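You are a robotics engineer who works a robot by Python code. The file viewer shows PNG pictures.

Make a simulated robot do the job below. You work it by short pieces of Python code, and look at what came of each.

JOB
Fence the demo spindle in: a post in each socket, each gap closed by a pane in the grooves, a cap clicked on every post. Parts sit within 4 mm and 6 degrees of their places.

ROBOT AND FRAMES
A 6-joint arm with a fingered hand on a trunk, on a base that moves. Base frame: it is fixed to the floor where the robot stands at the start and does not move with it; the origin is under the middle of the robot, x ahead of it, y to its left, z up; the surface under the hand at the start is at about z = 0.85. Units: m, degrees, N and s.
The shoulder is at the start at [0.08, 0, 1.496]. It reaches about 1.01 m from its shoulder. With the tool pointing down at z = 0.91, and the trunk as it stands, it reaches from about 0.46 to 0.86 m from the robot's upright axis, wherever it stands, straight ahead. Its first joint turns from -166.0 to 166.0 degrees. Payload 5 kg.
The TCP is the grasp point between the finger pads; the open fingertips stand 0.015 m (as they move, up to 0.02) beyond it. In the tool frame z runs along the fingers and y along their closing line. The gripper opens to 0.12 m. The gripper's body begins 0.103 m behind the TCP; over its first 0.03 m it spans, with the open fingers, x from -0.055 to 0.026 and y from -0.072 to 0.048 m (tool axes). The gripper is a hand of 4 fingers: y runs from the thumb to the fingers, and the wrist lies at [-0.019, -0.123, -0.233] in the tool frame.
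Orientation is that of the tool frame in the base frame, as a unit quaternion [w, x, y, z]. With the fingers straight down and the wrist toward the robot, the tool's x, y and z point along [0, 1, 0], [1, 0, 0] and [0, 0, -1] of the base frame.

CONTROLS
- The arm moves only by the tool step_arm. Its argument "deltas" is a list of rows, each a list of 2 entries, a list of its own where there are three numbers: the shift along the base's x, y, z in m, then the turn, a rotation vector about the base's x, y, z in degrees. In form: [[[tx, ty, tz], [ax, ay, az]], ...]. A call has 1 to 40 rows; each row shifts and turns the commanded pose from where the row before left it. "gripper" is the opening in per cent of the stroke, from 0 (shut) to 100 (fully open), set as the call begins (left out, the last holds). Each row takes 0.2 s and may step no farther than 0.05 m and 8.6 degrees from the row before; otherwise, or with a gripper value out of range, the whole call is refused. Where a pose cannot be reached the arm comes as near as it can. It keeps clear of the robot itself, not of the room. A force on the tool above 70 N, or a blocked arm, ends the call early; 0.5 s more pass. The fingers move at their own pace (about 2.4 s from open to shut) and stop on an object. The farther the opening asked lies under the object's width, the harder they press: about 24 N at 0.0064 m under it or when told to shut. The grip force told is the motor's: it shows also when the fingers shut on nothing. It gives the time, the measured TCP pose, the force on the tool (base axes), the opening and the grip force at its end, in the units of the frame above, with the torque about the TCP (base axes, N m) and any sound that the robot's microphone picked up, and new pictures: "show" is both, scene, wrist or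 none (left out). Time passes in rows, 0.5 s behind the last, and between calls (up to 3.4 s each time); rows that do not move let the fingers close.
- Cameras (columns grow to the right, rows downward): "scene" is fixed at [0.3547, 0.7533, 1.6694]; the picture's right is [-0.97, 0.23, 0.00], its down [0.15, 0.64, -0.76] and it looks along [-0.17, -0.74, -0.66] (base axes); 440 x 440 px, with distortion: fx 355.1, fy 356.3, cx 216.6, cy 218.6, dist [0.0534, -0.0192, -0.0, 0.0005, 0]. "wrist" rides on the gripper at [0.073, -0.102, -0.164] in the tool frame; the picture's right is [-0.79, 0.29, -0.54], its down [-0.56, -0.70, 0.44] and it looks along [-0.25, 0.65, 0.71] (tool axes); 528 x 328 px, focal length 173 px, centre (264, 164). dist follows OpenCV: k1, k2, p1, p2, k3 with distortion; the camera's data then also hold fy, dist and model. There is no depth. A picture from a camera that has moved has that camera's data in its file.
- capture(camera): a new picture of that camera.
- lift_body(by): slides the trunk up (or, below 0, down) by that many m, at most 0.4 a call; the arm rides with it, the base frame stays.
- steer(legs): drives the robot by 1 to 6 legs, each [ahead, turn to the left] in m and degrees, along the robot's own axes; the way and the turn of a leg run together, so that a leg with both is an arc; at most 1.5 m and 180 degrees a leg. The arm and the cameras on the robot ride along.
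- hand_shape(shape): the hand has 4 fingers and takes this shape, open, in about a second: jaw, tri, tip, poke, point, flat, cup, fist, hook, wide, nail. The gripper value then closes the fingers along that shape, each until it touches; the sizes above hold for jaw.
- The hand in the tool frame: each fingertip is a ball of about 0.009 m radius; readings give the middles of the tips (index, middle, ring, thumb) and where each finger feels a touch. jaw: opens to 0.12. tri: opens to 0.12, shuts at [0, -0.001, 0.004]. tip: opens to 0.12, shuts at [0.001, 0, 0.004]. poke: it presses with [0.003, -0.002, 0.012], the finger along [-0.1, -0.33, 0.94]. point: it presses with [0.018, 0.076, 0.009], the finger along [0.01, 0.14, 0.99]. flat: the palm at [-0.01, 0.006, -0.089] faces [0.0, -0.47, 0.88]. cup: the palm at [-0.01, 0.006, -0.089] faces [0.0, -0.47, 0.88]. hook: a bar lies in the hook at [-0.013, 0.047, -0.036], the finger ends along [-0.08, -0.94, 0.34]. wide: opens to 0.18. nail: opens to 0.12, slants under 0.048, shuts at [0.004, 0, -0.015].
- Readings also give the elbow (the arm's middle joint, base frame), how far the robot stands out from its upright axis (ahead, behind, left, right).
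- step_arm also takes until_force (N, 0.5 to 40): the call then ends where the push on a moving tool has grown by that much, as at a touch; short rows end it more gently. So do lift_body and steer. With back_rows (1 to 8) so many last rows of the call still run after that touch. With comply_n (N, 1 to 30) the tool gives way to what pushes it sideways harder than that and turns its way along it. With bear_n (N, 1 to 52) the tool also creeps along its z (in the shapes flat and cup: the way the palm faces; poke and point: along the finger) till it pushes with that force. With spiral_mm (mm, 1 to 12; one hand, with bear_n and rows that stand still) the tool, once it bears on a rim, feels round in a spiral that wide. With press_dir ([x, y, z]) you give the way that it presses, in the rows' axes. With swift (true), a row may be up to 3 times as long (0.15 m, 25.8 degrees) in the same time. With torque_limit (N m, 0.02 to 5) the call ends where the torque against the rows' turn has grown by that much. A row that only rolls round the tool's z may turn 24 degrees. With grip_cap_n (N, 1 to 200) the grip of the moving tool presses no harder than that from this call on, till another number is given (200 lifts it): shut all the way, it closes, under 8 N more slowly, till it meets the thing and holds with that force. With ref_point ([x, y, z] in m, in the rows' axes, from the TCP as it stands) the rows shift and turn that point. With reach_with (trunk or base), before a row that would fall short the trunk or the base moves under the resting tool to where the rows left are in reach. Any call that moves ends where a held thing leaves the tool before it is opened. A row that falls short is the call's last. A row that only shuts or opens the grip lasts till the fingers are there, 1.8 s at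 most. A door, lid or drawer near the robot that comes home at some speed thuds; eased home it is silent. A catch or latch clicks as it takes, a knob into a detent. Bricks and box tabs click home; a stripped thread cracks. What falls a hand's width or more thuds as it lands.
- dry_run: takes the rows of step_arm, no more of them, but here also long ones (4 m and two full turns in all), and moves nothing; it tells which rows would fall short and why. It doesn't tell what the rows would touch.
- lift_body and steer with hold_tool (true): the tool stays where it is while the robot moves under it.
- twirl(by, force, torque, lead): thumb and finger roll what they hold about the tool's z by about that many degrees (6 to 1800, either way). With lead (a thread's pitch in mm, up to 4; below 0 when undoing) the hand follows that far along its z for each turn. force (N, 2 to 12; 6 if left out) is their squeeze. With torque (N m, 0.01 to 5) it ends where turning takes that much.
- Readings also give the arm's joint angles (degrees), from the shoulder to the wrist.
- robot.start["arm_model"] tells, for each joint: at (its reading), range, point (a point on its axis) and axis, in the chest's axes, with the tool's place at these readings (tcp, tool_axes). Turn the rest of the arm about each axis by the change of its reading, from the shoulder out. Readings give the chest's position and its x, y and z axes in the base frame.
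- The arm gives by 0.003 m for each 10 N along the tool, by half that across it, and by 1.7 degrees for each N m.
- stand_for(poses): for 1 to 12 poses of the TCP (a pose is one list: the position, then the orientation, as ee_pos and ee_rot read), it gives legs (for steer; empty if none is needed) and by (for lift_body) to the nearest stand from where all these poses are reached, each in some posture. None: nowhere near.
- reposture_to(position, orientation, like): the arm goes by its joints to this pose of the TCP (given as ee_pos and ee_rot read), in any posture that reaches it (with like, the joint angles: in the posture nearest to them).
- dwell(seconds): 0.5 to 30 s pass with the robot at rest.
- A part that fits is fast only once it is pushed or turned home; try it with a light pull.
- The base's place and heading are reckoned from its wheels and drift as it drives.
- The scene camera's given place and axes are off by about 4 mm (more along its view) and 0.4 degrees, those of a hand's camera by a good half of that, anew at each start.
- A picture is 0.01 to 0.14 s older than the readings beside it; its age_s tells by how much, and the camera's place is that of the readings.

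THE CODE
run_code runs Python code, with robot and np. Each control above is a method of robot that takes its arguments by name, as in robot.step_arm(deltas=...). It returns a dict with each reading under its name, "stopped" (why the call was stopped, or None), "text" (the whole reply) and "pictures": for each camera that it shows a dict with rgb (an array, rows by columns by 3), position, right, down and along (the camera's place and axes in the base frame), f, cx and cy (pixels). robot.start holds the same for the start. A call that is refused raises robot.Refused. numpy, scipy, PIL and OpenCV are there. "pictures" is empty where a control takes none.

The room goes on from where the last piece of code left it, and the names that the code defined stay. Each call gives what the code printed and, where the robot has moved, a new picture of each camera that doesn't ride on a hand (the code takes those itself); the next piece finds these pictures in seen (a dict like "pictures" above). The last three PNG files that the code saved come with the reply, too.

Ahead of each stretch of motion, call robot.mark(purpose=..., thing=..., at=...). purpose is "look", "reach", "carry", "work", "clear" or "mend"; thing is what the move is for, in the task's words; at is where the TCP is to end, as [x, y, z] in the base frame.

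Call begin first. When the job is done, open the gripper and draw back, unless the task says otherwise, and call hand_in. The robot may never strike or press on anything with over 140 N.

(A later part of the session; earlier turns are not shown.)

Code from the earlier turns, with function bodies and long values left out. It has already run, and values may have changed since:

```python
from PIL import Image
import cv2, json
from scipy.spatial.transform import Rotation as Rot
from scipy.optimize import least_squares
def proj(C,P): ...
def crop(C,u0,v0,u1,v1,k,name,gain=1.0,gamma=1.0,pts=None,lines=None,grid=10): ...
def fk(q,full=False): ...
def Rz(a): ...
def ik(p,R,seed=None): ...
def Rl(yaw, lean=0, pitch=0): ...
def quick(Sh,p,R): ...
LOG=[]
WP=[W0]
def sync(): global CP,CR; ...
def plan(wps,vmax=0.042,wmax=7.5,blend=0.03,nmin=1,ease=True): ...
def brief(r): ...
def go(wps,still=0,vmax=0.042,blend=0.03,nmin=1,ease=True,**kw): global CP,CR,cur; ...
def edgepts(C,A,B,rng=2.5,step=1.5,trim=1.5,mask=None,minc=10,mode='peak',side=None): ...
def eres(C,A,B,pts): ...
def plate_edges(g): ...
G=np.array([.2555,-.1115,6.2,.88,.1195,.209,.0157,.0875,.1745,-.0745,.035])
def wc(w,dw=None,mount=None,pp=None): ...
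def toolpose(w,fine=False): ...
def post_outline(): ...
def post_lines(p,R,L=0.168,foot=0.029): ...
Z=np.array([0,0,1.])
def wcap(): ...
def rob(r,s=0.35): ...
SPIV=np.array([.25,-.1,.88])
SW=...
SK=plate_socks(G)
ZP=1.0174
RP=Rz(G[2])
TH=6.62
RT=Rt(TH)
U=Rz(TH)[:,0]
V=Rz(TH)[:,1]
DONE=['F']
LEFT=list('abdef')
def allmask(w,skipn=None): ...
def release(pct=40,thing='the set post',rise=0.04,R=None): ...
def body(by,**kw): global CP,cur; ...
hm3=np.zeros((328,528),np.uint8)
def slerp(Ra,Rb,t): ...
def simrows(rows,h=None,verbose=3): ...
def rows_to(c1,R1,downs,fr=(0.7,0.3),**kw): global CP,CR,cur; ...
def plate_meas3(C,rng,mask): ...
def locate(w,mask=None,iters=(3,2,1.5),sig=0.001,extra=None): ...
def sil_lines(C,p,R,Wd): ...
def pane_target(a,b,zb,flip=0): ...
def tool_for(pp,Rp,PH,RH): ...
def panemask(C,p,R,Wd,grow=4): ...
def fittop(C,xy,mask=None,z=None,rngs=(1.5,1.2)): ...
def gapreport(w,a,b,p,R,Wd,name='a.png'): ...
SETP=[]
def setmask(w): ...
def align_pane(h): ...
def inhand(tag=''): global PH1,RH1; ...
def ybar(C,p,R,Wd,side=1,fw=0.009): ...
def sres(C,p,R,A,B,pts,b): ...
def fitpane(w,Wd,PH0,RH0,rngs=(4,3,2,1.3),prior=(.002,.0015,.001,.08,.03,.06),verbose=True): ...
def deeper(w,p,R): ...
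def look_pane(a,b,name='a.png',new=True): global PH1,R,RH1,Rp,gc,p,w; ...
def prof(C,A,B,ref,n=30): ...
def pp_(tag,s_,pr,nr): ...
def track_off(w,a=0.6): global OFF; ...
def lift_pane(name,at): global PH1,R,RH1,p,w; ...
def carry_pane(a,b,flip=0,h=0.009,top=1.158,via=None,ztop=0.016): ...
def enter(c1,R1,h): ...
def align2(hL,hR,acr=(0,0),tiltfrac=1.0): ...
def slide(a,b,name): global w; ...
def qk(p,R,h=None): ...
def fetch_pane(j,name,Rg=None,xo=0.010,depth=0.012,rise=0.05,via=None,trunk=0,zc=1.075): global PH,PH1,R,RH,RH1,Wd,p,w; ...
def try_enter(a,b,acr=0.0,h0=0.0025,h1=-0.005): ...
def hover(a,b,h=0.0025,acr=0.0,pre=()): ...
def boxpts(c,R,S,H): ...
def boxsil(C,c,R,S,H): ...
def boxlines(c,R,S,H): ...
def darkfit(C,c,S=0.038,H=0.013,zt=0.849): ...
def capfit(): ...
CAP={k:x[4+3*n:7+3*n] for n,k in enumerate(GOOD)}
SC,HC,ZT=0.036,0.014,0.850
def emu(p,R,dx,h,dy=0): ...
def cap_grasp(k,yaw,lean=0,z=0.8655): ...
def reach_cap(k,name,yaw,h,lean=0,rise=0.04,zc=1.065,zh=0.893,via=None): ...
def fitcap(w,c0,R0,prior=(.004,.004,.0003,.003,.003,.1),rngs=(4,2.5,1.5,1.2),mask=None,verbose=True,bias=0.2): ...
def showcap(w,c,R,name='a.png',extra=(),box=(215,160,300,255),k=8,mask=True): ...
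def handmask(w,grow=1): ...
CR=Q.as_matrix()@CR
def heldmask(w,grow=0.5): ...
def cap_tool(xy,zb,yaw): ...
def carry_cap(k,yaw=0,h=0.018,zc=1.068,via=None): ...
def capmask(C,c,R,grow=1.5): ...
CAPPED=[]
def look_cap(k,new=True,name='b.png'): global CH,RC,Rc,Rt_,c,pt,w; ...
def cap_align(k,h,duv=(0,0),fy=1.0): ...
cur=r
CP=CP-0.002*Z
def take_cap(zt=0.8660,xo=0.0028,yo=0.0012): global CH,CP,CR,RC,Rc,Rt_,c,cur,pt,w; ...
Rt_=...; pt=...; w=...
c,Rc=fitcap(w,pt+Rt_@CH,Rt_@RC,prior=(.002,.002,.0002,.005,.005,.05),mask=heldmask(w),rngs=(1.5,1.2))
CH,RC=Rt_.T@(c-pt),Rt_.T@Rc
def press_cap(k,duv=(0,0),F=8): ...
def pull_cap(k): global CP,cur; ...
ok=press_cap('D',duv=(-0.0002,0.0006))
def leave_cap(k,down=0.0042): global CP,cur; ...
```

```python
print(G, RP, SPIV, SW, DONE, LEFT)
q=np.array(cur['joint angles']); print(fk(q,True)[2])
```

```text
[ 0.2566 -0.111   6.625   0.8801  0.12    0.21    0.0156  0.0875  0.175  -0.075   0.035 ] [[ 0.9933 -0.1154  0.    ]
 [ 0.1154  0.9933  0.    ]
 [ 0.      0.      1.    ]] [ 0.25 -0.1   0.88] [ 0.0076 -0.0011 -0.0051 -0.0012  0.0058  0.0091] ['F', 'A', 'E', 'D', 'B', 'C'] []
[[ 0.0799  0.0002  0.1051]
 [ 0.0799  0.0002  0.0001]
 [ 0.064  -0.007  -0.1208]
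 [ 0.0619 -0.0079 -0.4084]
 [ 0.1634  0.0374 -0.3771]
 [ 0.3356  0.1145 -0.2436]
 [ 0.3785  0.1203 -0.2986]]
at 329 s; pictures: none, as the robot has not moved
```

```python
def fencepts():
    P=[]
    for k in SK:
        P+=[np.r_[SK[k]+Rz(TH)[:2,:2]@[a,b],1.025] for a in(-.018,.018) for b in(-.018,.018)]
    for a,b in SETP: P+=[np.r_[SK[a]+t*(SK[b]-SK[a]),1.005] for t in np.linspace(0,1,12)]
    return np.array(P)
def armclear(pts):
    """distance of the links' axes (shoulder-elbow-wrist) from the fence top"""
    F=fencepts(); L=np.vstack([np.linspace(pts[i],pts[i+1],12) for i in (1,2,3,4)])
    return np.linalg.norm(L[:,None]-F[None],axis=2).min()
def simseq(seq,dx,q=None):
    A=np.array(cur['chest axes']).T; q=np.array(cur['joint angles']) if q is None else q
    for (p0,R0,h0),(p1,R1,h1) in zip(seq[:-1],seq[1:]):
        o=[]
        for t in np.linspace(0,1,12):
            ch=np.r_[np.array(cur['chest position'])[:2]+[dx,0],h0+t*(h1-h0)]; p_=np.array(p0)+t*(np.array(p1)-p0)
            q,e=ik(A.T@(p_-ch),A.T@slerp(R0,R1,t),q); pts=fk(q,True)[2]@A.T+ch; o.append((armclear(pts),q[3],q[5],q[1],e))
        o=np.array(o); print('  ->',np.round(p1,3),h1,'clear %.3f elbow %d..%d J6 %d J2min %d e %.2f'%(o[:,0].min(),o[:,1].min(),o[:,1].max(),o[:,2].min(),o[:,3].min(),o[:,4].max()))
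    return q
def trip(k,yaw,hp,k0,h0,k1,h1,lean=0):
    g,Rg=cap_grasp(k,yaw,lean); P0=np.r_[SK[k0],1.062] if isinstance(k0,str) else k0
    zt=0.893+h0-hp; z2=0.866+h1-hp
    return [(P0,RT,h0),(np.r_[g[:2]-[0.05,0],max(zt,1.06)],Rg,h0),(np.r_[g[:2],zt],Rg,h0),(np.r_[g[:2],0.893],Rg,hp),(g,Rg,hp),(np.r_[g[:2],z2],Rg,h1),(np.r_[g[:2]-[0.08,0],1.062],Rg,h1),(np.r_[SK[k1],1.062],RT,h1),(np.r_[SK[k1],1.02],RT,h1)]
q=None
for args in ((4,-32,1.41,np.array([0.308,0.057,1.062]),1.50,'C',1.50),(3,18,1.50,'C',1.50,'B',1.50),(2,-69,1.31,'B',1.50,'A',1.50),(1,15,1.34,'A',1.50,'F',1.54)):
    print(args); q=simseq(trip(*args),0.16,q)
```

```text
(4, -32, 1.41, array([0.308, 0.057, 1.062]), 1.5, 'C', 1.5)
  -> [0.579 0.15  1.06 ] 1.5 clear 0.120 elbow 73..136 J6 -97 J2min -3 e 0.00
  -> [0.629 0.15  0.983] 1.5 clear 0.177 elbow 47..73 J6 -91 J2min 38 e 0.00
  -> [0.629 0.15  0.893] 1.41 clear 0.090 elbow 47..47 J6 -73 J2min 44 e 0.00
  -> [0.629 0.15  0.866] 1.41 clear 0.084 elbow 41..47 J6 -73 J2min 44 e 0.00
  -> [0.629 0.15  0.956] 1.5 clear 0.084 elbow 41..41 J6 -69 J2min 45 e 0.00
  -> [0.549 0.15  1.062] 1.5 clear 0.161 elbow 41..80 J6 -94 J2min 34 e 0.00
  -> [0.323 0.073 1.062] 1.5 clear 0.119 elbow 80..133 J6 -97 J2min 0 e 0.00
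  -> [0.323 0.073 1.02 ] 1.5 clear 0.148 elbow 129..133 J6 -97 J2min -4 e 0.00
(3, 18, 1.5, 'C', 1.5, 'B', 1.5)
  -> [ 0.563 -0.073  1.06 ] 1.5 clear 0.112 elbow 95..133 J6 -97 J2min 0 e 0.00
  -> [ 0.613 -0.073  0.893] 1.5 clear 0.105 elbow 61..95 J6 -85 J2min 25 e 0.00
  -> [ 0.613 -0.073  0.893] 1.5 clear 0.105 elbow 61..61 J6 -55 J2min 29 e 0.00
  -> [ 0.613 -0.073  0.866] 1.5 clear 0.090 elbow 54..61 J6 -55 J2min 29 e 0.00
  -> [ 0.613 -0.073  0.866] 1.5 clear 0.090 elbow 54..55 J6 -50 J2min 29 e 0.00
  -> [ 0.533 -0.073  1.062] 1.5 clear 0.090 elbow 55..101 J6 -88 J2min 21 e 0.00
  -> [ 0.352 -0.175  1.062] 1.5 clear 0.113 elbow 101..131 J6 -98 J2min 0 e 0.00
  -> [ 0.352 -0.175  1.02 ] 1.5 clear 0.142 elbow 127..131 J6 -98 J2min -2 e 0.00
(2, -69, 1.31, 'B', 1.5, 'A', 1.5)
  -> [ 0.645 -0.174  1.083] 1.5 clear 0.113 elbow 62..131 J6 -98 J2min 0 e 0.00
  -> [ 0.695 -0.174  1.083] 1.5 clear 0.229 elbow 40..62 J6 -94 J2min 45 e 0.00
  -> [ 0.695 -0.174  0.893] 1.31 clear 0.102 elbow 40..40 J6 -85 J2min 56 e 0.00
  -> [ 0.695 -0.174  0.866] 1.31 clear 0.097 elbow 35..40 J6 -85 J2min 56 e 0.00
  -> [ 0.695 -0.174  1.056] 1.5 clear 0.097 elbow 35..35 J6 -81 J2min 57 e 0.00
  -> [ 0.615 -0.174  1.062] 1.5 clear 0.193 elbow 35..70 J6 -95 J2min 40 e 0.00
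  -> [ 0.364 -0.275  1.062] 1.5 clear 0.115 elbow 70..122 J6 -99 J2min 7 e 0.00
  -> [ 0.364 -0.275  1.02 ] 1.5 clear 0.148 elbow 118..122 J6 -99 J2min 4 e 0.00
(1, 15, 1.34, 'A', 1.5, 'F', 1.54)
  -> [ 0.571 -0.425  1.06 ] 1.5 clear 0.135 elbow 62..122 J6 -99 J2min 7 e 0.00
  -> [ 0.621 -0.425  1.053] 1.5 clear 0.205 elbow 44..62 J6 -81 J2min 43 e 0.00
  -> [ 0.621 -0.425  0.893] 1.34 clear 0.096 elbow 44..44 J6 -72 J2min 52 e 0.00
  -> [ 0.621 -0.425  0.866] 1.34 clear 0.091 elbow 39..44 J6 -72 J2min 52 e 0.00
  -> [ 0.621 -0.425  1.066] 1.54 clear 0.091 elbow 39..39 J6 -67 J2min 52 e 0.00
  -> [ 0.541 -0.425  1.062] 1.54 clear 0.214 elbow 39..66 J6 -80 J2min 38 e 0.00
  -> [ 0.19  -0.295  1.062] 1.54 clear 0.162 elbow 66..134 J6 -104 J2min -10 e 0.00
  -> [ 0.19  -0.295  1.02 ] 1.54 clear 0.230 elbow 129..134 J6 -104 J2min -12 e 0.00
at 329 s; pictures: none, as the robot has not moved
```

```python
r=go([(CP+0.043*Z,None)],vmax=0.022)
xy0=np.array(r['robot x, y, heading']); g,Rg=cap_grasp(4,-32)
robot.mark(purpose='reach',thing='cap at the far left',at=g.tolist())
r=robot.steer(legs=[[0.16,0]]); cur=r; LOG.append(r); brief(r); print(xy0,r['robot x, y, heading'],r['chest position']); sync()
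w=wcap(); C=wc(w,w['dw']); crop(C,60,0,460,328,3,'a.png',gamma=0.7,grid=20,lines=[post_lines(np.r_[SK[k],ZP],RP)[0] for k in SK]+[np.array([A,B]) for A,B,_,n in plate_edges(G) if n[0]=='P'])
```

```text
t 329.8 pos [0.148, 0.0553, 1.0679] yaw 7.5 z [ 0.022  0.013 -1.   ] F [-0.8, -0.3, -0.1] T [-0.01, 0.0, 0.02] w 0.0529 gf 0.1 | STOP: None
     joints allow a turn about the tool's z of: [40.0, -70.0]
     err mm [-0.2  0.3  0.2] J [-24.1, -4.4, 0.0, 138.1, -10.2, -96.3, 12.9]
t 331.7 pos [0.305, 0.0574, 1.0678] yaw 7.7 z [ 0.017  0.014 -1.   ] F [-0.5, 0.3, -0.3] T [0.03, 0.02, 0.0] w 0.0529 gf 0.0 | STOP: None
[-0.311  -0.0992  0.6   ] [-0.156, -0.1011, 0.7] [-0.152, -0.0998, 1.5002]
   cam tool [0.3057 0.0608 1.0665] yaw 7.80 [ 0.0204  0.0156 -0.9997] -cmd mm [ 0.7  3.4 -1.3]
at 332 s; pictures: scene, a.png
```

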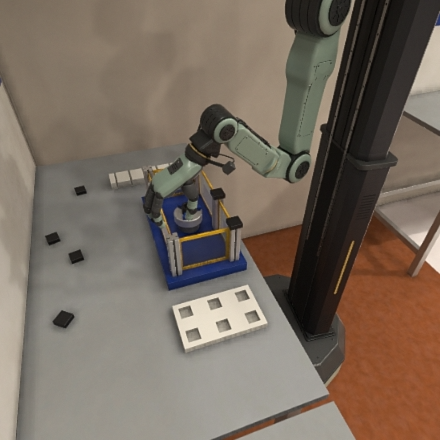

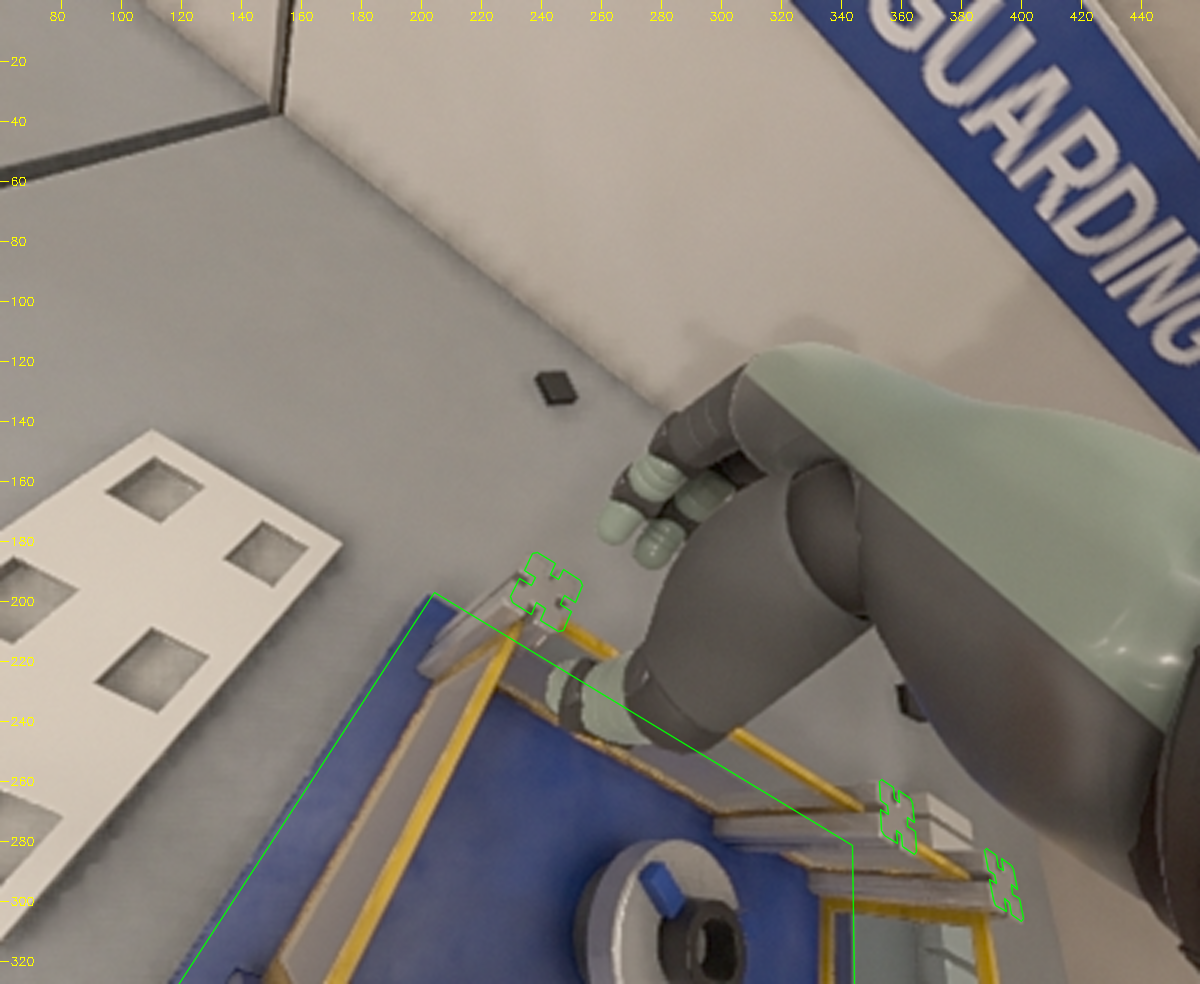

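```python
def tops_meas(C,keys,rng,mask):
    o=post_outline(); M=[]
    for k in keys:
        T=lambda a:np.r_[SK[k]+Rz(TH)[:2,:2]@a,ZP]
        for i in range(len(o)):
            if i%6==5: continue
            A,B=T(o[i]),T(o[(i+1)%len(o)]); pts=edgepts(C,A,B,rng=rng,mask=mask,trim=0.8,step=1.6,minc=6,mode='near')
            if len(pts)>=2: M.append((A,B,pts))
    return M
def coarse(w,keys,r=0.008):
    g=cv2.GaussianBlur(w['_f'],(0,0),0.7); gx=cv2.Sobel(g,cv2.CV_32F,1,0); gy=cv2.Sobel(g,cv2.CV_32F,0,1); mag=np.sqrt((gx**2+gy**2).sum(2)); mag=np.minimum(mag,120)
    o=post_outline(); o=np.vstack([np.linspace(o[i],o[(i+1)%len(o)],4) for i in range(len(o))]); P=np.vstack([np.c_[SK[k]+o@Rz(TH)[:2,:2].T,np.full(len(o),ZP)] for k in keys])
    C=wc(w,np.zeros(6)); best=[]
    for dx in np.arange(-r,r,0.0005):
        for dy in np.arange(-r,r,0.0005):
            q=proj(C,P-[dx,dy,0]).astype(np.float32); best.append((cv2.remap(mag,q[None,:,0],q[None,:,1],cv2.INTER_LINEAR).mean(),dx,dy))
    best.sort(reverse=True); print(np.round(best[:3],4)); w['dw']=np.r_[best[0][1:],0,0,0,0]
coarse(w,'CBA'); m=allmask(w)|setmask(w)|handmask(w,3)
for rng in (2,1.5,1.2):
    C=wc(w,w['dw']); M=plate_meas3(C,rng,m)+tops_meas(C,'CBA',min(rng,1.5),handmask(w,2))
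    f=lambda x:np.r_[rob(np.concatenate([eres(wc(w,x),A,B,pts) for A,B,pts in M]))*.6,x/np.array([.01,.01,.0007,.002,.002,.01])]
    r_=least_squares(f,w['dw'],x_scale=1e-3); w['dw']=r_.x; print(len(M),(r_.x[:3]*1e3).round(1),np.degrees(r_.x[3:]).round(2),np.median(np.abs(r_.fun[:-6])))
C=wc(w,w['dw'])
for q in 'CBA':
    t=fittop(C,SK[q],handmask(w,2)); d=t[0]-SK[q]; print('   post',q,'off u,v %.1f %.1f yaw %.1f n %d'%(d@U[:2]*1e3,d@V[:2]*1e3,t[1],t[2]))
print(fitcap(w,np.r_[CAP[4][:2],ZT+HC],Rz(CAP[4][2]),rngs=(2,1.5,1.2))[0],CAP[4])
crop(C,160,160,420,328,5,'a.png',gamma=0.7,grid=20,lines=[post_lines(np.r_[SK[k],ZP],RP)[0] for k in SK]+[np.array([A,B]) for A,B,_,n in plate_edges(G) if n[0]=='P'])
```

```text
[[97.0993  0.003  -0.0025]
 [96.8789  0.003  -0.003 ]
 [96.7691  0.0025 -0.0025]]
43 [ 3.1 -2.1 -0.1] [-0.01  0.   -0.09] 0.23498407371668462
43 [ 3.1 -2.1 -0.1] [-0.01  0.   -0.09] 0.23399176661247123
43 [ 3.1 -2.1 -0.1] [-0.02  0.   -0.09] 0.23639226284385526
   post C off u,v 0.0 -0.0 yaw 6.5 n 19
   post B off u,v 0.2 -0.1 yaw 7.0 n 18
   post A off u,v -0.4 0.3 yaw 6.7 n 4
   cap dx mm [ 0.3  1.4 -0. ] rot [-0.   0.  -0.5] 65:0.05(7) 10:0.02(5) 03:0.06(7) 76:0.07(5) | top [0.6279 0.1481 0.864 ] yaw -31.8 in tool [0.0434 0.3237 0.2102]
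[0.6279 0.1481 0.864 ] [  0.6269   0.1471 -31.3167]
at 332 s; pictures: a.png
```

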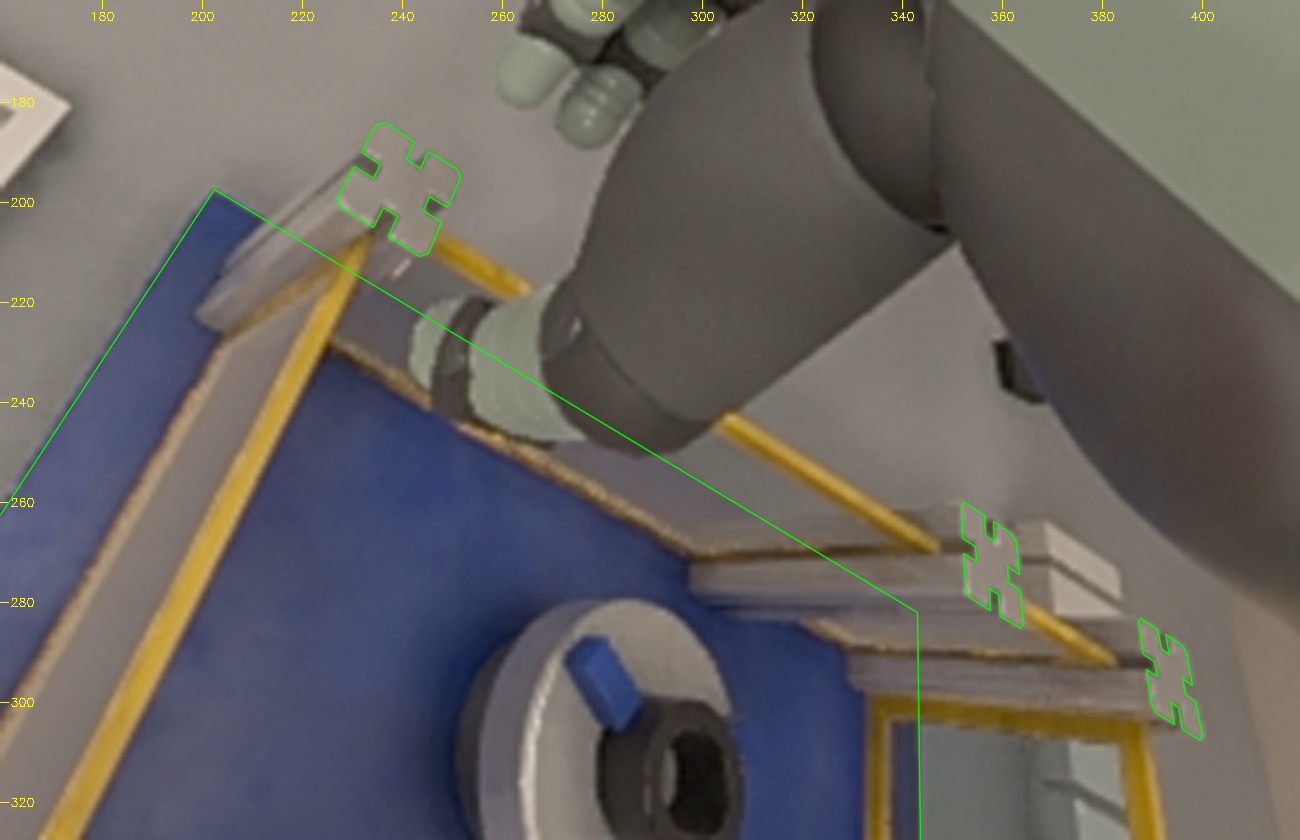

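```python
sh_=np.array([-0.0026,0.0006])
G[:2]+=sh_
for k in SK: SK[k]=SK[k]+sh_
CAP[4]=np.array([0.6275,0.1477,-31.8])
for k in CAP: CAP[k]=CAP[k]+np.r_[sh_,0]
SW=SW.copy(); SW[:2]+=sh_
CP=np.array([0.3057,0.0585,1.0678]); OFF=np.array([0.0008,0.0,-0.001])
def reach_cap(k,name,yaw,h,lean=0,rise=0.04,zc=1.062,zh=0.893,via=None):
    g,Rg=cap_grasp(k,yaw,lean); dh=cur['chest position'][2]-h
    if rise: go([(CP+rise*Z,None)],vmax=0.022)
    robot.mark(purpose='reach',thing=name,at=g.tolist())
    t_=np.r_[g[:2],zh+dh]-OFF; d=t_-CP; d[2]=0; d/=np.linalg.norm(d)
    wps=[(np.r_[CP[:2],max(zc,CP[2])]+0.02*d,CR)]+(via or [])
    if t_[2]<zc-0.005: wps+=[(np.r_[t_[:2],zc]-0.06*d,Rg)]
    wps+=[(t_,Rg)]
    rows,_,_=plan(wps+[(t_-0.03*Z,Rg)],blend=0.025); t=robot.dry_run(deltas=rows)['text']
    o=simrows(rows,verbose=0); cl=min(min(armclear(x[3]) for x in o),armclear(o[-1][3]-dh*Z)); print('arm axis to fence %.3f'%cl,'last elbow',o[-1][2][3].round(1))
    if not t.startswith('every') or cl<0.085: print(t); return False
    r=go(wps,blend=0.025,gripper=44)
    if r['stopped']: return False
    if abs(dh)>0.005: r=body(-dh)
    return not r['stopped']
ok=reach_cap(4,'cap at the far left',-32,1.425,rise=0); print(ok)
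if ok: w=wcap(); c,Rc=fitcap(w,np.r_[CAP[4][:2],ZT+HC],Rz(CAP[4][2])); showcap(w,c,Rc)
```

```text
arm axis to fence 0.093 last elbow 37.8
t 334.2 pos [0.6238, 0.1523, 0.9699] yaw -31.7 z [ 0.004 -0.011 -1.   ] F [0.8, -0.3, 0.8] T [-0.02, -0.02, -0.02] w 0.0529 gf 0.0 | STOP: None
     joints allow a turn about the tool's z of: [10.0, -100.0]
     err mm [-1.9  1.5  0.7] J [-26.6, 45.0, 0.0, 45.1, -33.4, -72.1, 64.3]
t 335.6 pos [0.6228, 0.1514, 0.8941] yaw -32.0 z [ 0.01  -0.006 -1.   ] F [-0.3, -0.2, 0.6] T [0.0, -0.04, 0.01] w 0.0529 gf 0.1 | STOP: None
     err mm [-2.9  0.6  0.1] J [-26.7, 45.0, 0.0, 45.2, -33.6, -72.2, 64.9] chest [-0.1555, -0.0996, 1.4243]
True
   cam tool [0.6242 0.1541 0.893 ] yaw -32.01 [ 0.0094 -0.0064 -0.9999] -cmd mm [-1.5  3.3 -1. ]
   cap dx mm [-0.5 -0.9  0.1] rot [-0. -0. -0.] 65:-0.02(12) 54:-0.10(22) 40:0.07(2) 03:-0.04(21) 32:-0.07(16) | top [0.624  0.1478 0.8641] yaw -31.8 in tool [-0.0054  0.0029  0.029 ]
at 336 s; pictures: scene, a.png
```

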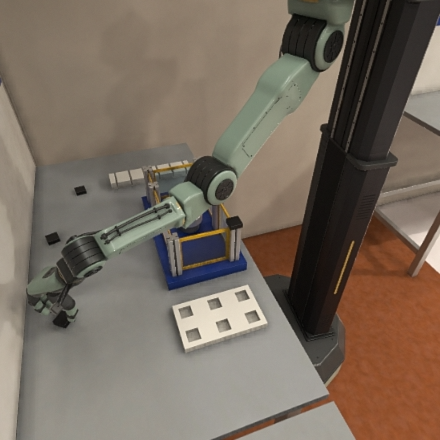

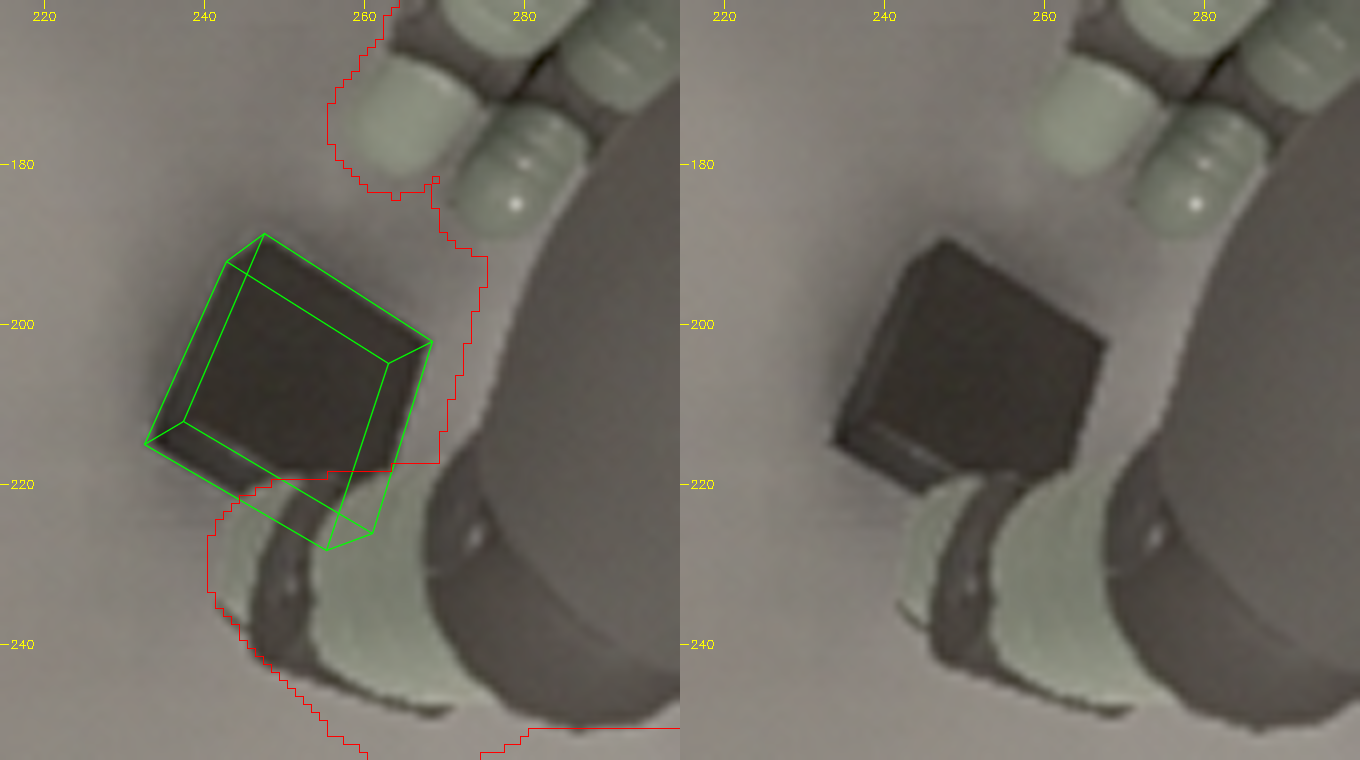

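```python
def lift_cap(k,name,by):
    global w,c,Rc,CH,RC,pt,Rt_
    robot.mark(purpose='carry',thing=name,at=np.r_[SK[k],1.025].tolist())
    r=body(by) if abs(by)>0.005 else go([(CP+0.05*Z,None)],vmax=0.025)
    w=wcap(); pt,Rt_=toolpose(w,True); c,Rc=fitcap(w,pt+Rt_@CH,Rt_@RC,prior=(.002,.002,.0002,.01,.01,.05),mask=heldmask(w),rngs=(2,1.5,1.2)); CH,RC=Rt_.T@(c-pt),Rt_.T@Rc
    return 0.027<r['grip_width']<0.034 and not r['stopped']
def look_cap(k,new=True,name='b.png'):
    global w,c,Rc,CH,RC,pt,Rt_
    keys=[q for q in SK if q!=k and q not in CAPPED]
    if new:
        w=wcap(); hm_=handmask(w,2)|hm3
        locate(w,allmask(w)|setmask(w)|handmask(w,3),sig=0.0015)
    pt,Rt_=toolpose(w,True); C=wc(w,w['dw'])
    c,Rc=fitcap(w,pt+Rt_@CH,Rt_@RC,prior=(.002,.002,.0002,.01,.01,.03),mask=heldmask(w),rngs=(1.5,1.2)); CH,RC=Rt_.T@(c-pt),Rt_.T@Rc
    m=handmask(w,1)|capmask(C,c,Rc)|hm3
    for q in keys:
        t=fittop(C,SK[q],m)
        if t is not None: d=t[0]-SK[q]; print('   post',q,'off u,v %.1f %.1f yaw %.1f n %d'%(d@U[:2]*1e3,d@V[:2]*1e3,t[1],t[2]))
    b=c-HC*Rc[:,2]; d=b[:2]-SK[k]; yaw=(np.degrees(np.arctan2(Rc[1,0],Rc[0,0]))-TH+45)%90-45
    print('   cap rim vs post',k,'u %.1f v %.1f h %.1f yaw %.1f'%(d@U[:2]*1e3,d@V[:2]*1e3,(b[2]-ZP)*1e3,yaw),'up',Rc[:,2])
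    o=post_outline(); Ls=[post_lines(np.r_[SK[k],ZP],RP)[0]]+[np.array([np.r_[SK[k]+Rz(TH)[:2,:2]@o[i],z] for z in(ZP,0.88)]) for i in (5,12,17)]+[np.array([A,B]) for A,B,_,n in plate_edges(G) if n[0]=='P']
    showcap(w,c,Rc,name,extra=Ls,mask=False,box=(195,165,290,250))
ok=take_cap(); print(ok,CH)
if ok: ok=lift_cap('C','cap to the far left post',0.095)
if ok: ok=carry_cap('C',h=0.008,zc=1.062)
if ok: look_cap('C')
```

```text
shift mm [  0.3  -3.2 -27.5] turn 0.2
t 336.9 pos [0.624, 0.1497, 0.866] yaw -31.7 z [ 0.007 -0.008 -1.   ] F [0.1, -0.9, 0.2] T [-0.02, 0.02, 0.07] w 0.0529 gf 0.0 | STOP: None
     joints allow a turn about the tool's z of: [10.0, -90.0]
   cam tool [0.6248 0.1505 0.8658] yaw -31.71 [ 0.0083 -0.0091 -0.9999] -cmd mm [-1.3  2.9 -0.7]
   cap dx mm [ 0.9 -0.4  0.1] rot [ 0.  -0.   0.2] 65:-0.08(16) 54:-0.05(23) 40:0.13(4) 03:-0.15(22) | top [0.6246 0.147  0.8641] yaw -31.6 in tool [-0.0031  0.0016  0.0017]
t 338.6 pos [0.6239, 0.1495, 0.8659] yaw -31.6 z [ 0.007 -0.008 -1.   ] F [0.1, -0.2, 0.4] T [0.02, 0.01, 0.02] w 0.0311 gf 20.2 | STOP: None
     mean force: [0.01, 0.03, 0.07]
     touch: [[0.008, 0.0179, 0.0051], [-0.015, 0.0183, 0.0033], -, [0.0002, -0.019, 0.0032]]
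     joints allow a turn about the tool's z of: [10.0, -90.0]
     tips [[0.0081, 0.0238, 0.0049], [-0.0139, 0.0252, 0.0039], [-0.0352, 0.0195, 0.0], [-0.0008, -0.026, 0.003]]
   cam tool [0.6247 0.1504 0.8657] yaw -31.67 [ 0.0085 -0.0088 -0.9999] -cmd mm [-1.3  2.8 -0.7]
   cap dx mm [-0.1 -0.4 -0.1] rot [0.  0.  0.8] 65:0.03(7) 54:-0.05(23) 40:0.03(4) 03:0.15(16) | top [0.6242 0.1467 0.8641] yaw -30.9 in tool [-0.0034  0.0015  0.0017]
True [-0.0034  0.0015  0.0017]
t 340.4 pos [0.6233, 0.1504, 0.9619] yaw -31.6 z [ 0.007 -0.008 -1.   ] F [-0.5, 0.1, 0.3] T [0.02, 0.01, -0.02] w 0.0313 gf 20.0 | STOP: None
     touch: [[0.0075, 0.0176, 0.0047], [-0.0148, 0.0182, 0.0035], -, [-0.0004, -0.0195, 0.0027]]
     err mm [-2.7  2.8  0.4] J [-26.4, 45.8, 0.0, 38.8, -34.6, -67.2, 67.5] chest [-0.1536, -0.0995, 1.5197]
   cam tool [0.625  0.1502 0.9618] yaw -31.63 [ 0.0093 -0.0066 -0.9999] -cmd mm [-1.   2.6  0.4]
   cap dx mm [-0.1 -0.1 -0. ] rot [-0.   0.1 -0.4] 65:0.03(6) 54:-0.04(23) 40:0.05(4) 03:0.14(16) | top [0.6244 0.1464 0.9601] yaw -31.2 in tool [-0.0035  0.0014  0.0017]
J6 min -92.3 elbow 47.0 128.8
t 343.0 pos [0.3162, 0.0774, 1.0415] yaw 6.0 z [ 0.014  0.001 -1.   ] F [-0.2, 0.2, -0.1] T [-0.02, 0.04, 0.0] w 0.031 gf 19.7 | STOP: None
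     touch: [[0.0071, 0.0182, 0.0058], [-0.0137, 0.0174, 0.0037], -, [-0.0012, -0.0196, 0.0032]]
     joints allow a turn about the tool's z of: [50.0, -90.0]
     err mm [-1.9  0.6 -0.6] J [-27.6, -5.3, 0.0, 130.0, -13.6, -89.0, 18.2]
   cam tool [0.3168 0.0777 1.0413] yaw 5.97 [ 0.0161  0.0024 -0.9999] -cmd mm [-1.4  0.8 -0.7]
   located: dw mm [0.5 0.3 0.2] [ 0.01 -0.02  0.  ] n 38 med 0.07 tool [0.3173 0.078  1.0416] -cmd [-0.8  1.2 -0.5] [ 0.0165  0.0026 -0.9999] yaw 5.97
   cap dx mm [-0.9  1.1 -0.1] rot [0.2 0.3 0.3] 65:0.13(9) 54:0.01(23) 40:-0.02(4) 03:0.40(10) | top [0.3181 0.0757 1.0398] yaw 6.6 in tool [-0.0024  0.0005  0.0017]
   post B off u,v 0.6 -1.6 yaw 7.1 n 18
   cap rim vs post C u -2.4 v 2.6 h 8.4 yaw 0.0 up [ 0.0026 -0.0073  1.    ]
at 343 s; pictures: scene, a.png, b.png
```

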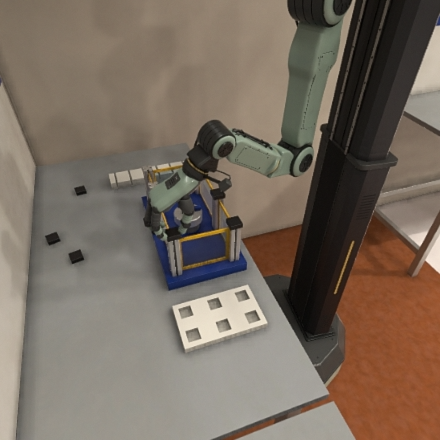

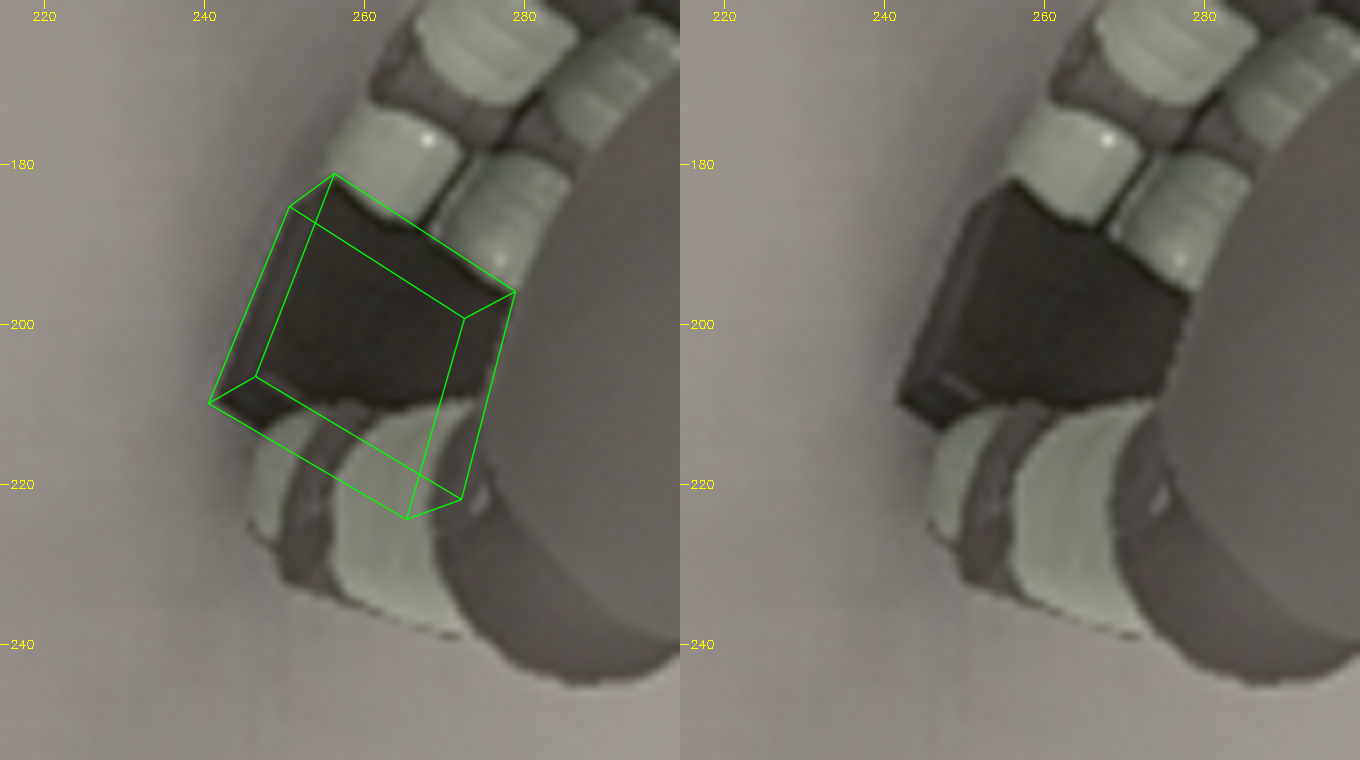

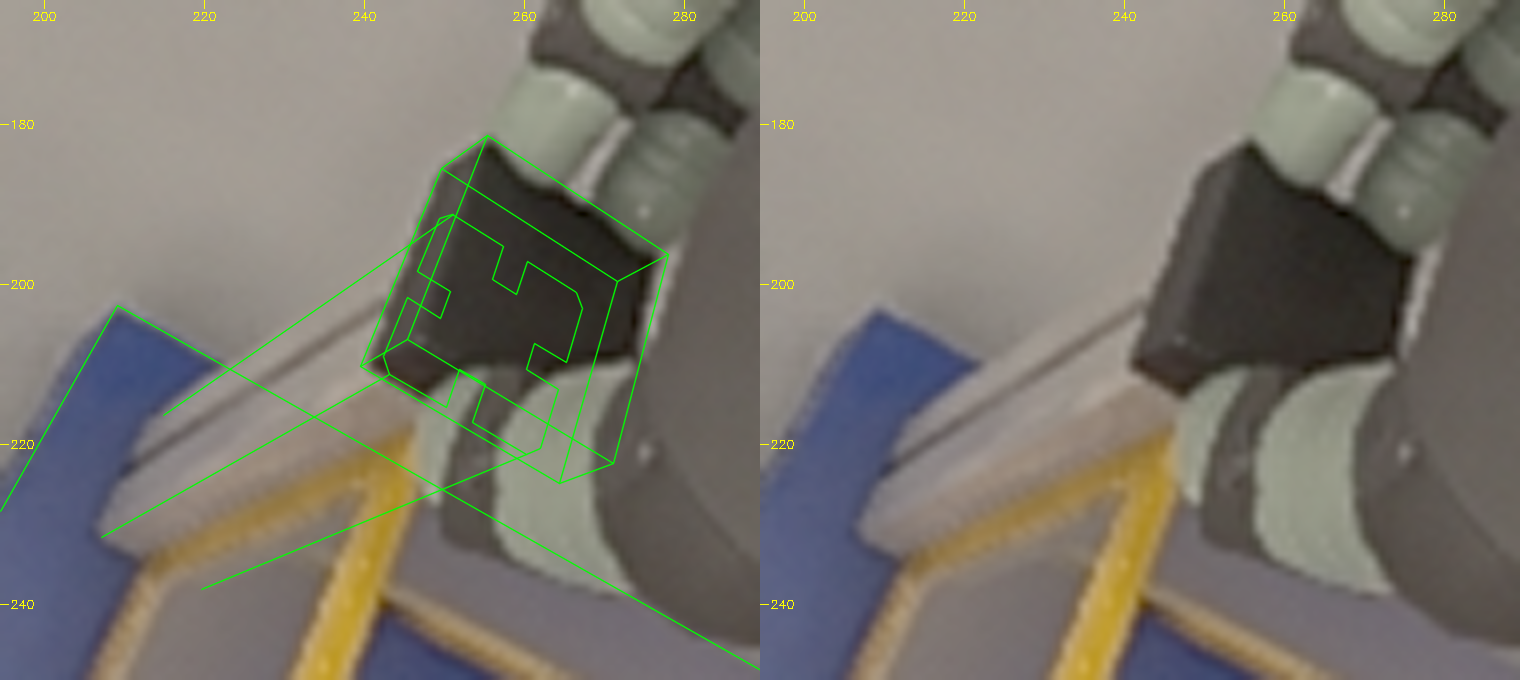

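```python
def heldmask(w,grow=0.5):
    C=wc(w,w['dw']); pt,Rt_=toolpose(w,True); m=np.zeros((328,528),np.uint8); t=w['tips'][3]
    for s in np.linspace(0,1,8):
        P=pt+Rt_@(t+s*np.array([0.001,-0.016,-0.04])); r=0.0092+0.004*s
        u,v=proj(C,P)[0]; cv2.circle(m,(int(round(u*8)),int(round(v*8))),int((r*C['f']/((P-C['position'])@C['along'])+grow)*8),1,-1,shift=3)
    cv2.fillPoly(m,[np.array([(274,215),(277,204),(280,190),(292,170),(275,150),(300,110),(527,110),(527,327),(400,327),(370,215),(300,250),(270,250)])],1)
    for t in w['tips'][:2]:
        u,v=proj(C,pt+Rt_@(t+[0,-0.007,-0.003]))[0]; cv2.circle(m,(int(round(u)),int(round(v))),3,1,-1)
    return m
CH0=np.array([-0.0035,0.0014,0.0017]); ims=[]
for w_ in (WP[-2],WP[-1]):
    p_,R_=toolpose(w_,True)
    c_,Rc_=fitcap(w_,p_+R_@CH0,R_@RC,prior=(.0004,.0004,.003,.05,.05,.03),mask=heldmask(w_),rngs=(1.8,1.3,1.2)); print((R_.T@Rc_).round(3).tolist())
    C=wc(w_,w_['dw']); ims.append(np.vstack([crop(C,236,174,284,220,14,None,gamma=0.55,lines=boxlines(c_,Rc_,SC,HC)),crop(C,236,174,284,220,14,None,gamma=0.55)]))
Image.fromarray(np.hstack(ims)).save('a.png')
```

```text
cap dx mm [ 0.2 -0.1 -0.5] rot [ 0.4 -0.7 -0.1] 65:0.03(6) 54:0.04(23) 40:0.06(3) 03:-0.12(14) 32:0.25(9) | top [0.6245 0.1462 0.9596] yaw -31.0 in tool [-0.0036  0.0016  0.0022]
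[[0.01, 1.0, -0.014], [1.0, -0.01, 0.006], [0.006, -0.014, -1.0]]
   cap dx mm [ 0.1  0.1 -1.8] rot [2.7 0.7 1.3] 65:0.03(9) 54:0.04(23) 40:-0.01(4) 03:-0.04(14) 32:0.03(15) | top [0.3192 0.0749 1.038 ] yaw 7.9 in tool [-0.0033  0.0015  0.0035]
[[0.035, 0.998, -0.053], [0.999, -0.033, 0.032], [0.03, -0.054, -0.998]]
at 343 s; pictures: a.png
```

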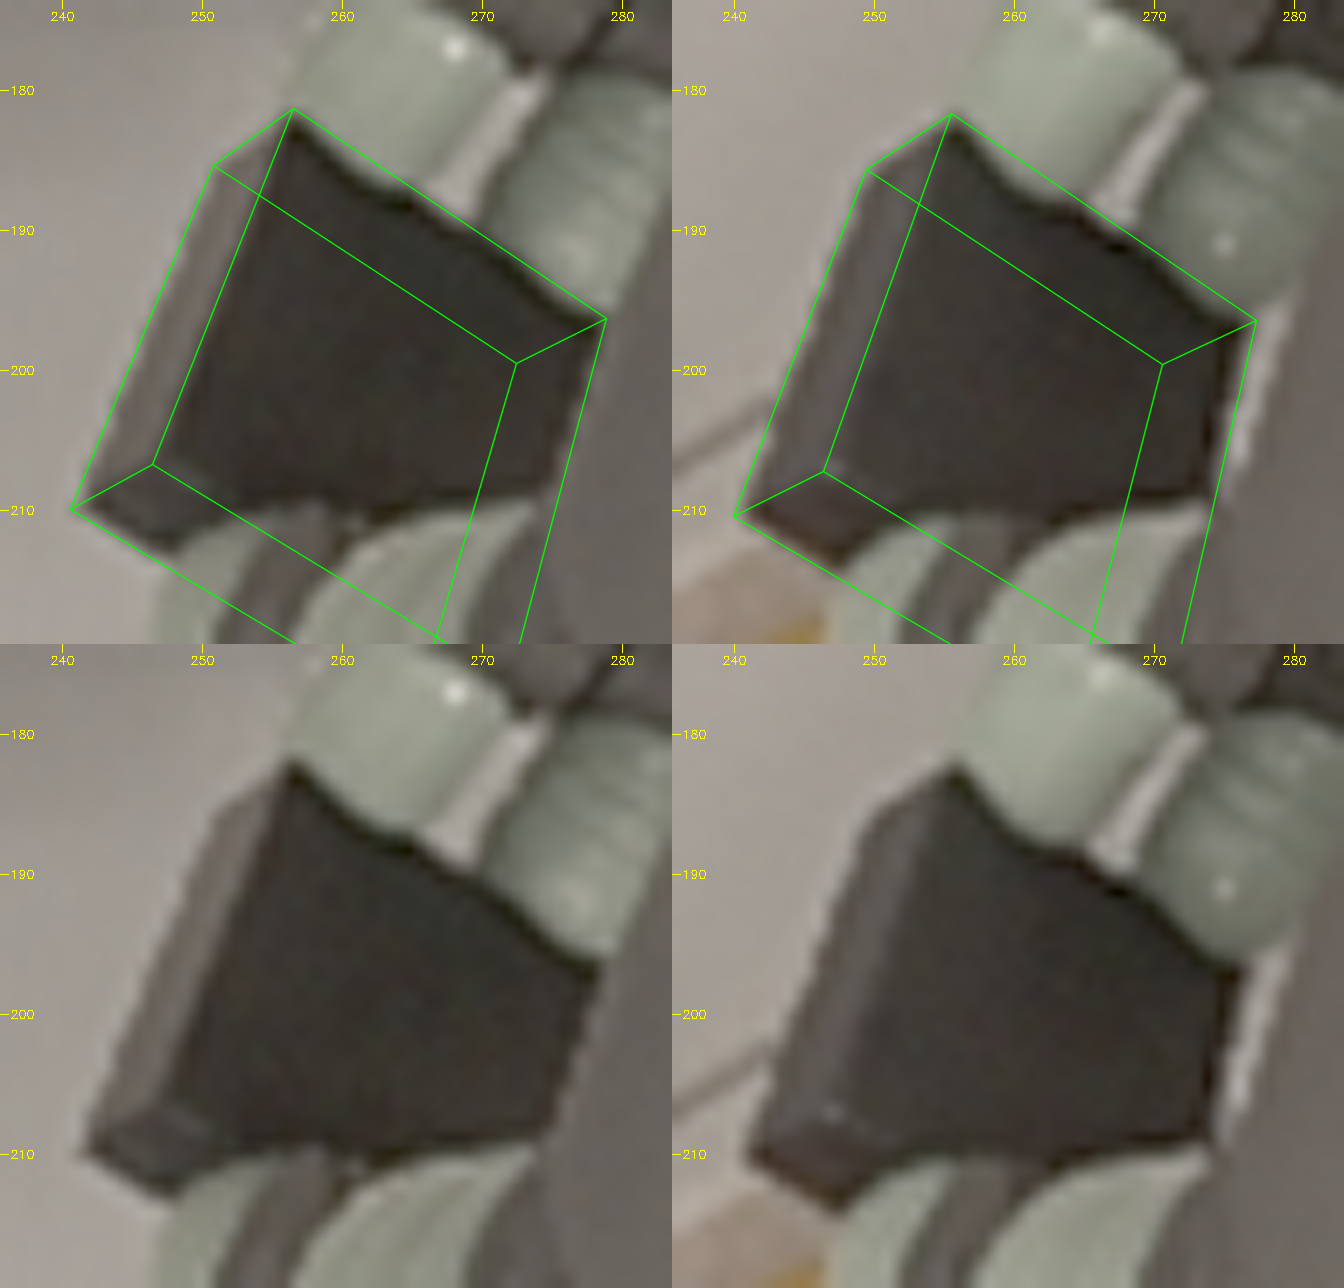

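```python
def fitcap(w,c0,R0,prior=(.004,.004,.0003,.003,.003,.1),rngs=(4,2.5,1.5,1.2),mask=None,verbose=True,bias=0.2,inner=False):
    """c0: centre of the cap's top; prior in the cap's own axes"""
    C=wc(w,w['dw']); m=handmask(w) if mask is None else mask; x=np.zeros(6)
    pose=lambda x:(c0+R0@x[:3],R0@Rot.from_rotvec(x[3:]).as_matrix())
    for rng in rngs:
        c,R=pose(x); P=boxpts(c,R,SC,HC); M=[]; mid=c-HC/2*R[:,2]; sil=boxsil(C,c,R,SC,HC)
        for a,b in sil:
            pts=edgepts(C,P[a],P[b],rng=rng,step=1,trim=1.5,minc=8,mask=m,mode='first',side=mid)
            if len(pts)>=2: M.append((a,b,pts,np.sign(eres(C,P[a],P[b],[(0.5,proj(C,mid)[0])])[0]),bias))
        if inner:
            j=[i for i in range(4) if i not in [s[0] for s in sil]][0]
            for b in ((j+1)%4,(j-1)%4):
                pts=edgepts(C,P[j],P[b],rng=1.3,step=1,trim=3,minc=6,mask=m,mode='near')
                if len(pts)>=6: M.append((j,b,pts,np.sign(eres(C,P[j],P[b],[(0.5,proj(C,c)[0])])[0]),inner))
        def f(x,split=False):
            P=boxpts(*pose(x),SC,HC); rs=[eres(C,P[a],P[b],pts)*sg-bi for a,b,pts,sg,bi in M]
            if split: return rs
            return np.r_[np.concatenate([rob(r,0.2)*np.sqrt(3/max(3,len(r))) for r in rs]),x/np.array(prior)]
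        x=least_squares(f,x,x_scale=[1e-3]*3+[1e-2]*3).x
    c,R=pose(x); pt,Rt_=toolpose(w,True)
    if verbose: print('   cap dx mm',(x[:3]*1e3).round(1),'rot',np.degrees(x[3:]).round(1),' '.join('%d%d:%.2f(%d)'%(m_[0],m_[1],np.median(r),len(r)) for m_,r in zip(M,f(x,True))),'| top',c,'yaw %.1f'%np.degrees(np.arctan2(R[1,0],R[0,0])),'in tool',Rt_.T@(c-pt))
    return c,R
w_=WP[-2]; p_,R_=toolpose(w_,True)
_=fitcap(w_,p_+R_@CH0,R_@RC,prior=(.0004,.0004,.0003,.002,.002,.03),mask=heldmask(w_),rngs=(1.5,1.2),inner=1e-9)
for inn in (0.3,0.5,0.7):
    for w_ in (WP[-2],WP[-1]):
        p_,R_=toolpose(w_,True)
        c_,Rc_=fitcap(w_,p_+R_@CH0,R_@RC,prior=(.0005,.0005,.003,.08,.08,.03),mask=heldmask(w_),rngs=(1.8,1.3,1.2,1.2),inner=inn)
    print(inn,Rc_[:,2])
```

```text
cap dx mm [ 0.1  0.1 -0.1] rot [-0.   0.  -0.2] 65:0.02(6) 54:0.05(23) 40:0.13(4) 03:-0.11(14) 32:0.37(8) 10:-0.03(21) | top [0.6245 0.1464 0.96  ] yaw -31.2 in tool [-0.0034  0.0015  0.0018]
   cap dx mm [ 0.6 -0.1 -1. ] rot [-1.3 -1.4 -0.1] 65:0.04(6) 54:0.04(23) 40:0.23(3) 03:-0.11(13) 32:0.27(8) 10:-0.05(21) | top [0.6248 0.1461 0.9591] yaw -31.1 in tool [-0.0035  0.0019  0.0027]
   cap dx mm [ 0.3  0.2 -1.9] rot [1.9 1.1 1.2] 65:0.02(9) 54:0.06(23) 40:0.01(4) 03:-0.06(13) 32:0.03(15) 10:-0.05(19) | top [0.3193 0.075  1.038 ] yaw 7.9 in tool [-0.0032  0.0016  0.0036]
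0.3 [ 0.0256 -0.0375  0.999 ]
   cap dx mm [ 0.7  0.1 -1. ] rot [-2.1 -1.2 -0.3] 65:0.04(7) 54:0.05(23) 40:0.28(3) 03:-0.08(13) 32:0.25(9) 10:-0.08(21) | top [0.625  0.1462 0.9591] yaw -31.2 in tool [-0.0034  0.002   0.0027]
   cap dx mm [ 0.3  0.3 -2. ] rot [1.2 1.1 1.1] 65:0.02(9) 54:0.08(23) 40:0.02(4) 03:-0.06(13) 32:0.04(15) 10:-0.08(18) | top [0.3194 0.0751 1.0379] yaw 7.7 in tool [-0.0032  0.0017  0.0037]
0.5 [ 0.0242 -0.0256  0.9994]
   cap dx mm [ 0.7  0.2 -1.2] rot [-2.8 -1.4 -0.4] 65:0.04(7) 54:0.07(23) 40:0.29(3) 03:-0.09(14) 32:0.21(9) 10:-0.12(21) | top [0.6251 0.1462 0.959 ] yaw -31.3 in tool [-0.0033  0.0021  0.0029]
   cap dx mm [ 0.4  0.1 -2.8] rot [ 0.9 -1.9  1.3] 65:0.15(9) 54:0.05(23) 40:0.05(3) 03:0.00(13) 32:0.04(16) 12:-0.12(6) 10:-0.08(19) | top [0.3195 0.0749 1.037 ] yaw 7.9 in tool [-0.0034  0.0017  0.0046]
0.7 [-0.0277 -0.0275  0.9992]
at 343 s; pictures: none, as the robot has not moved
```

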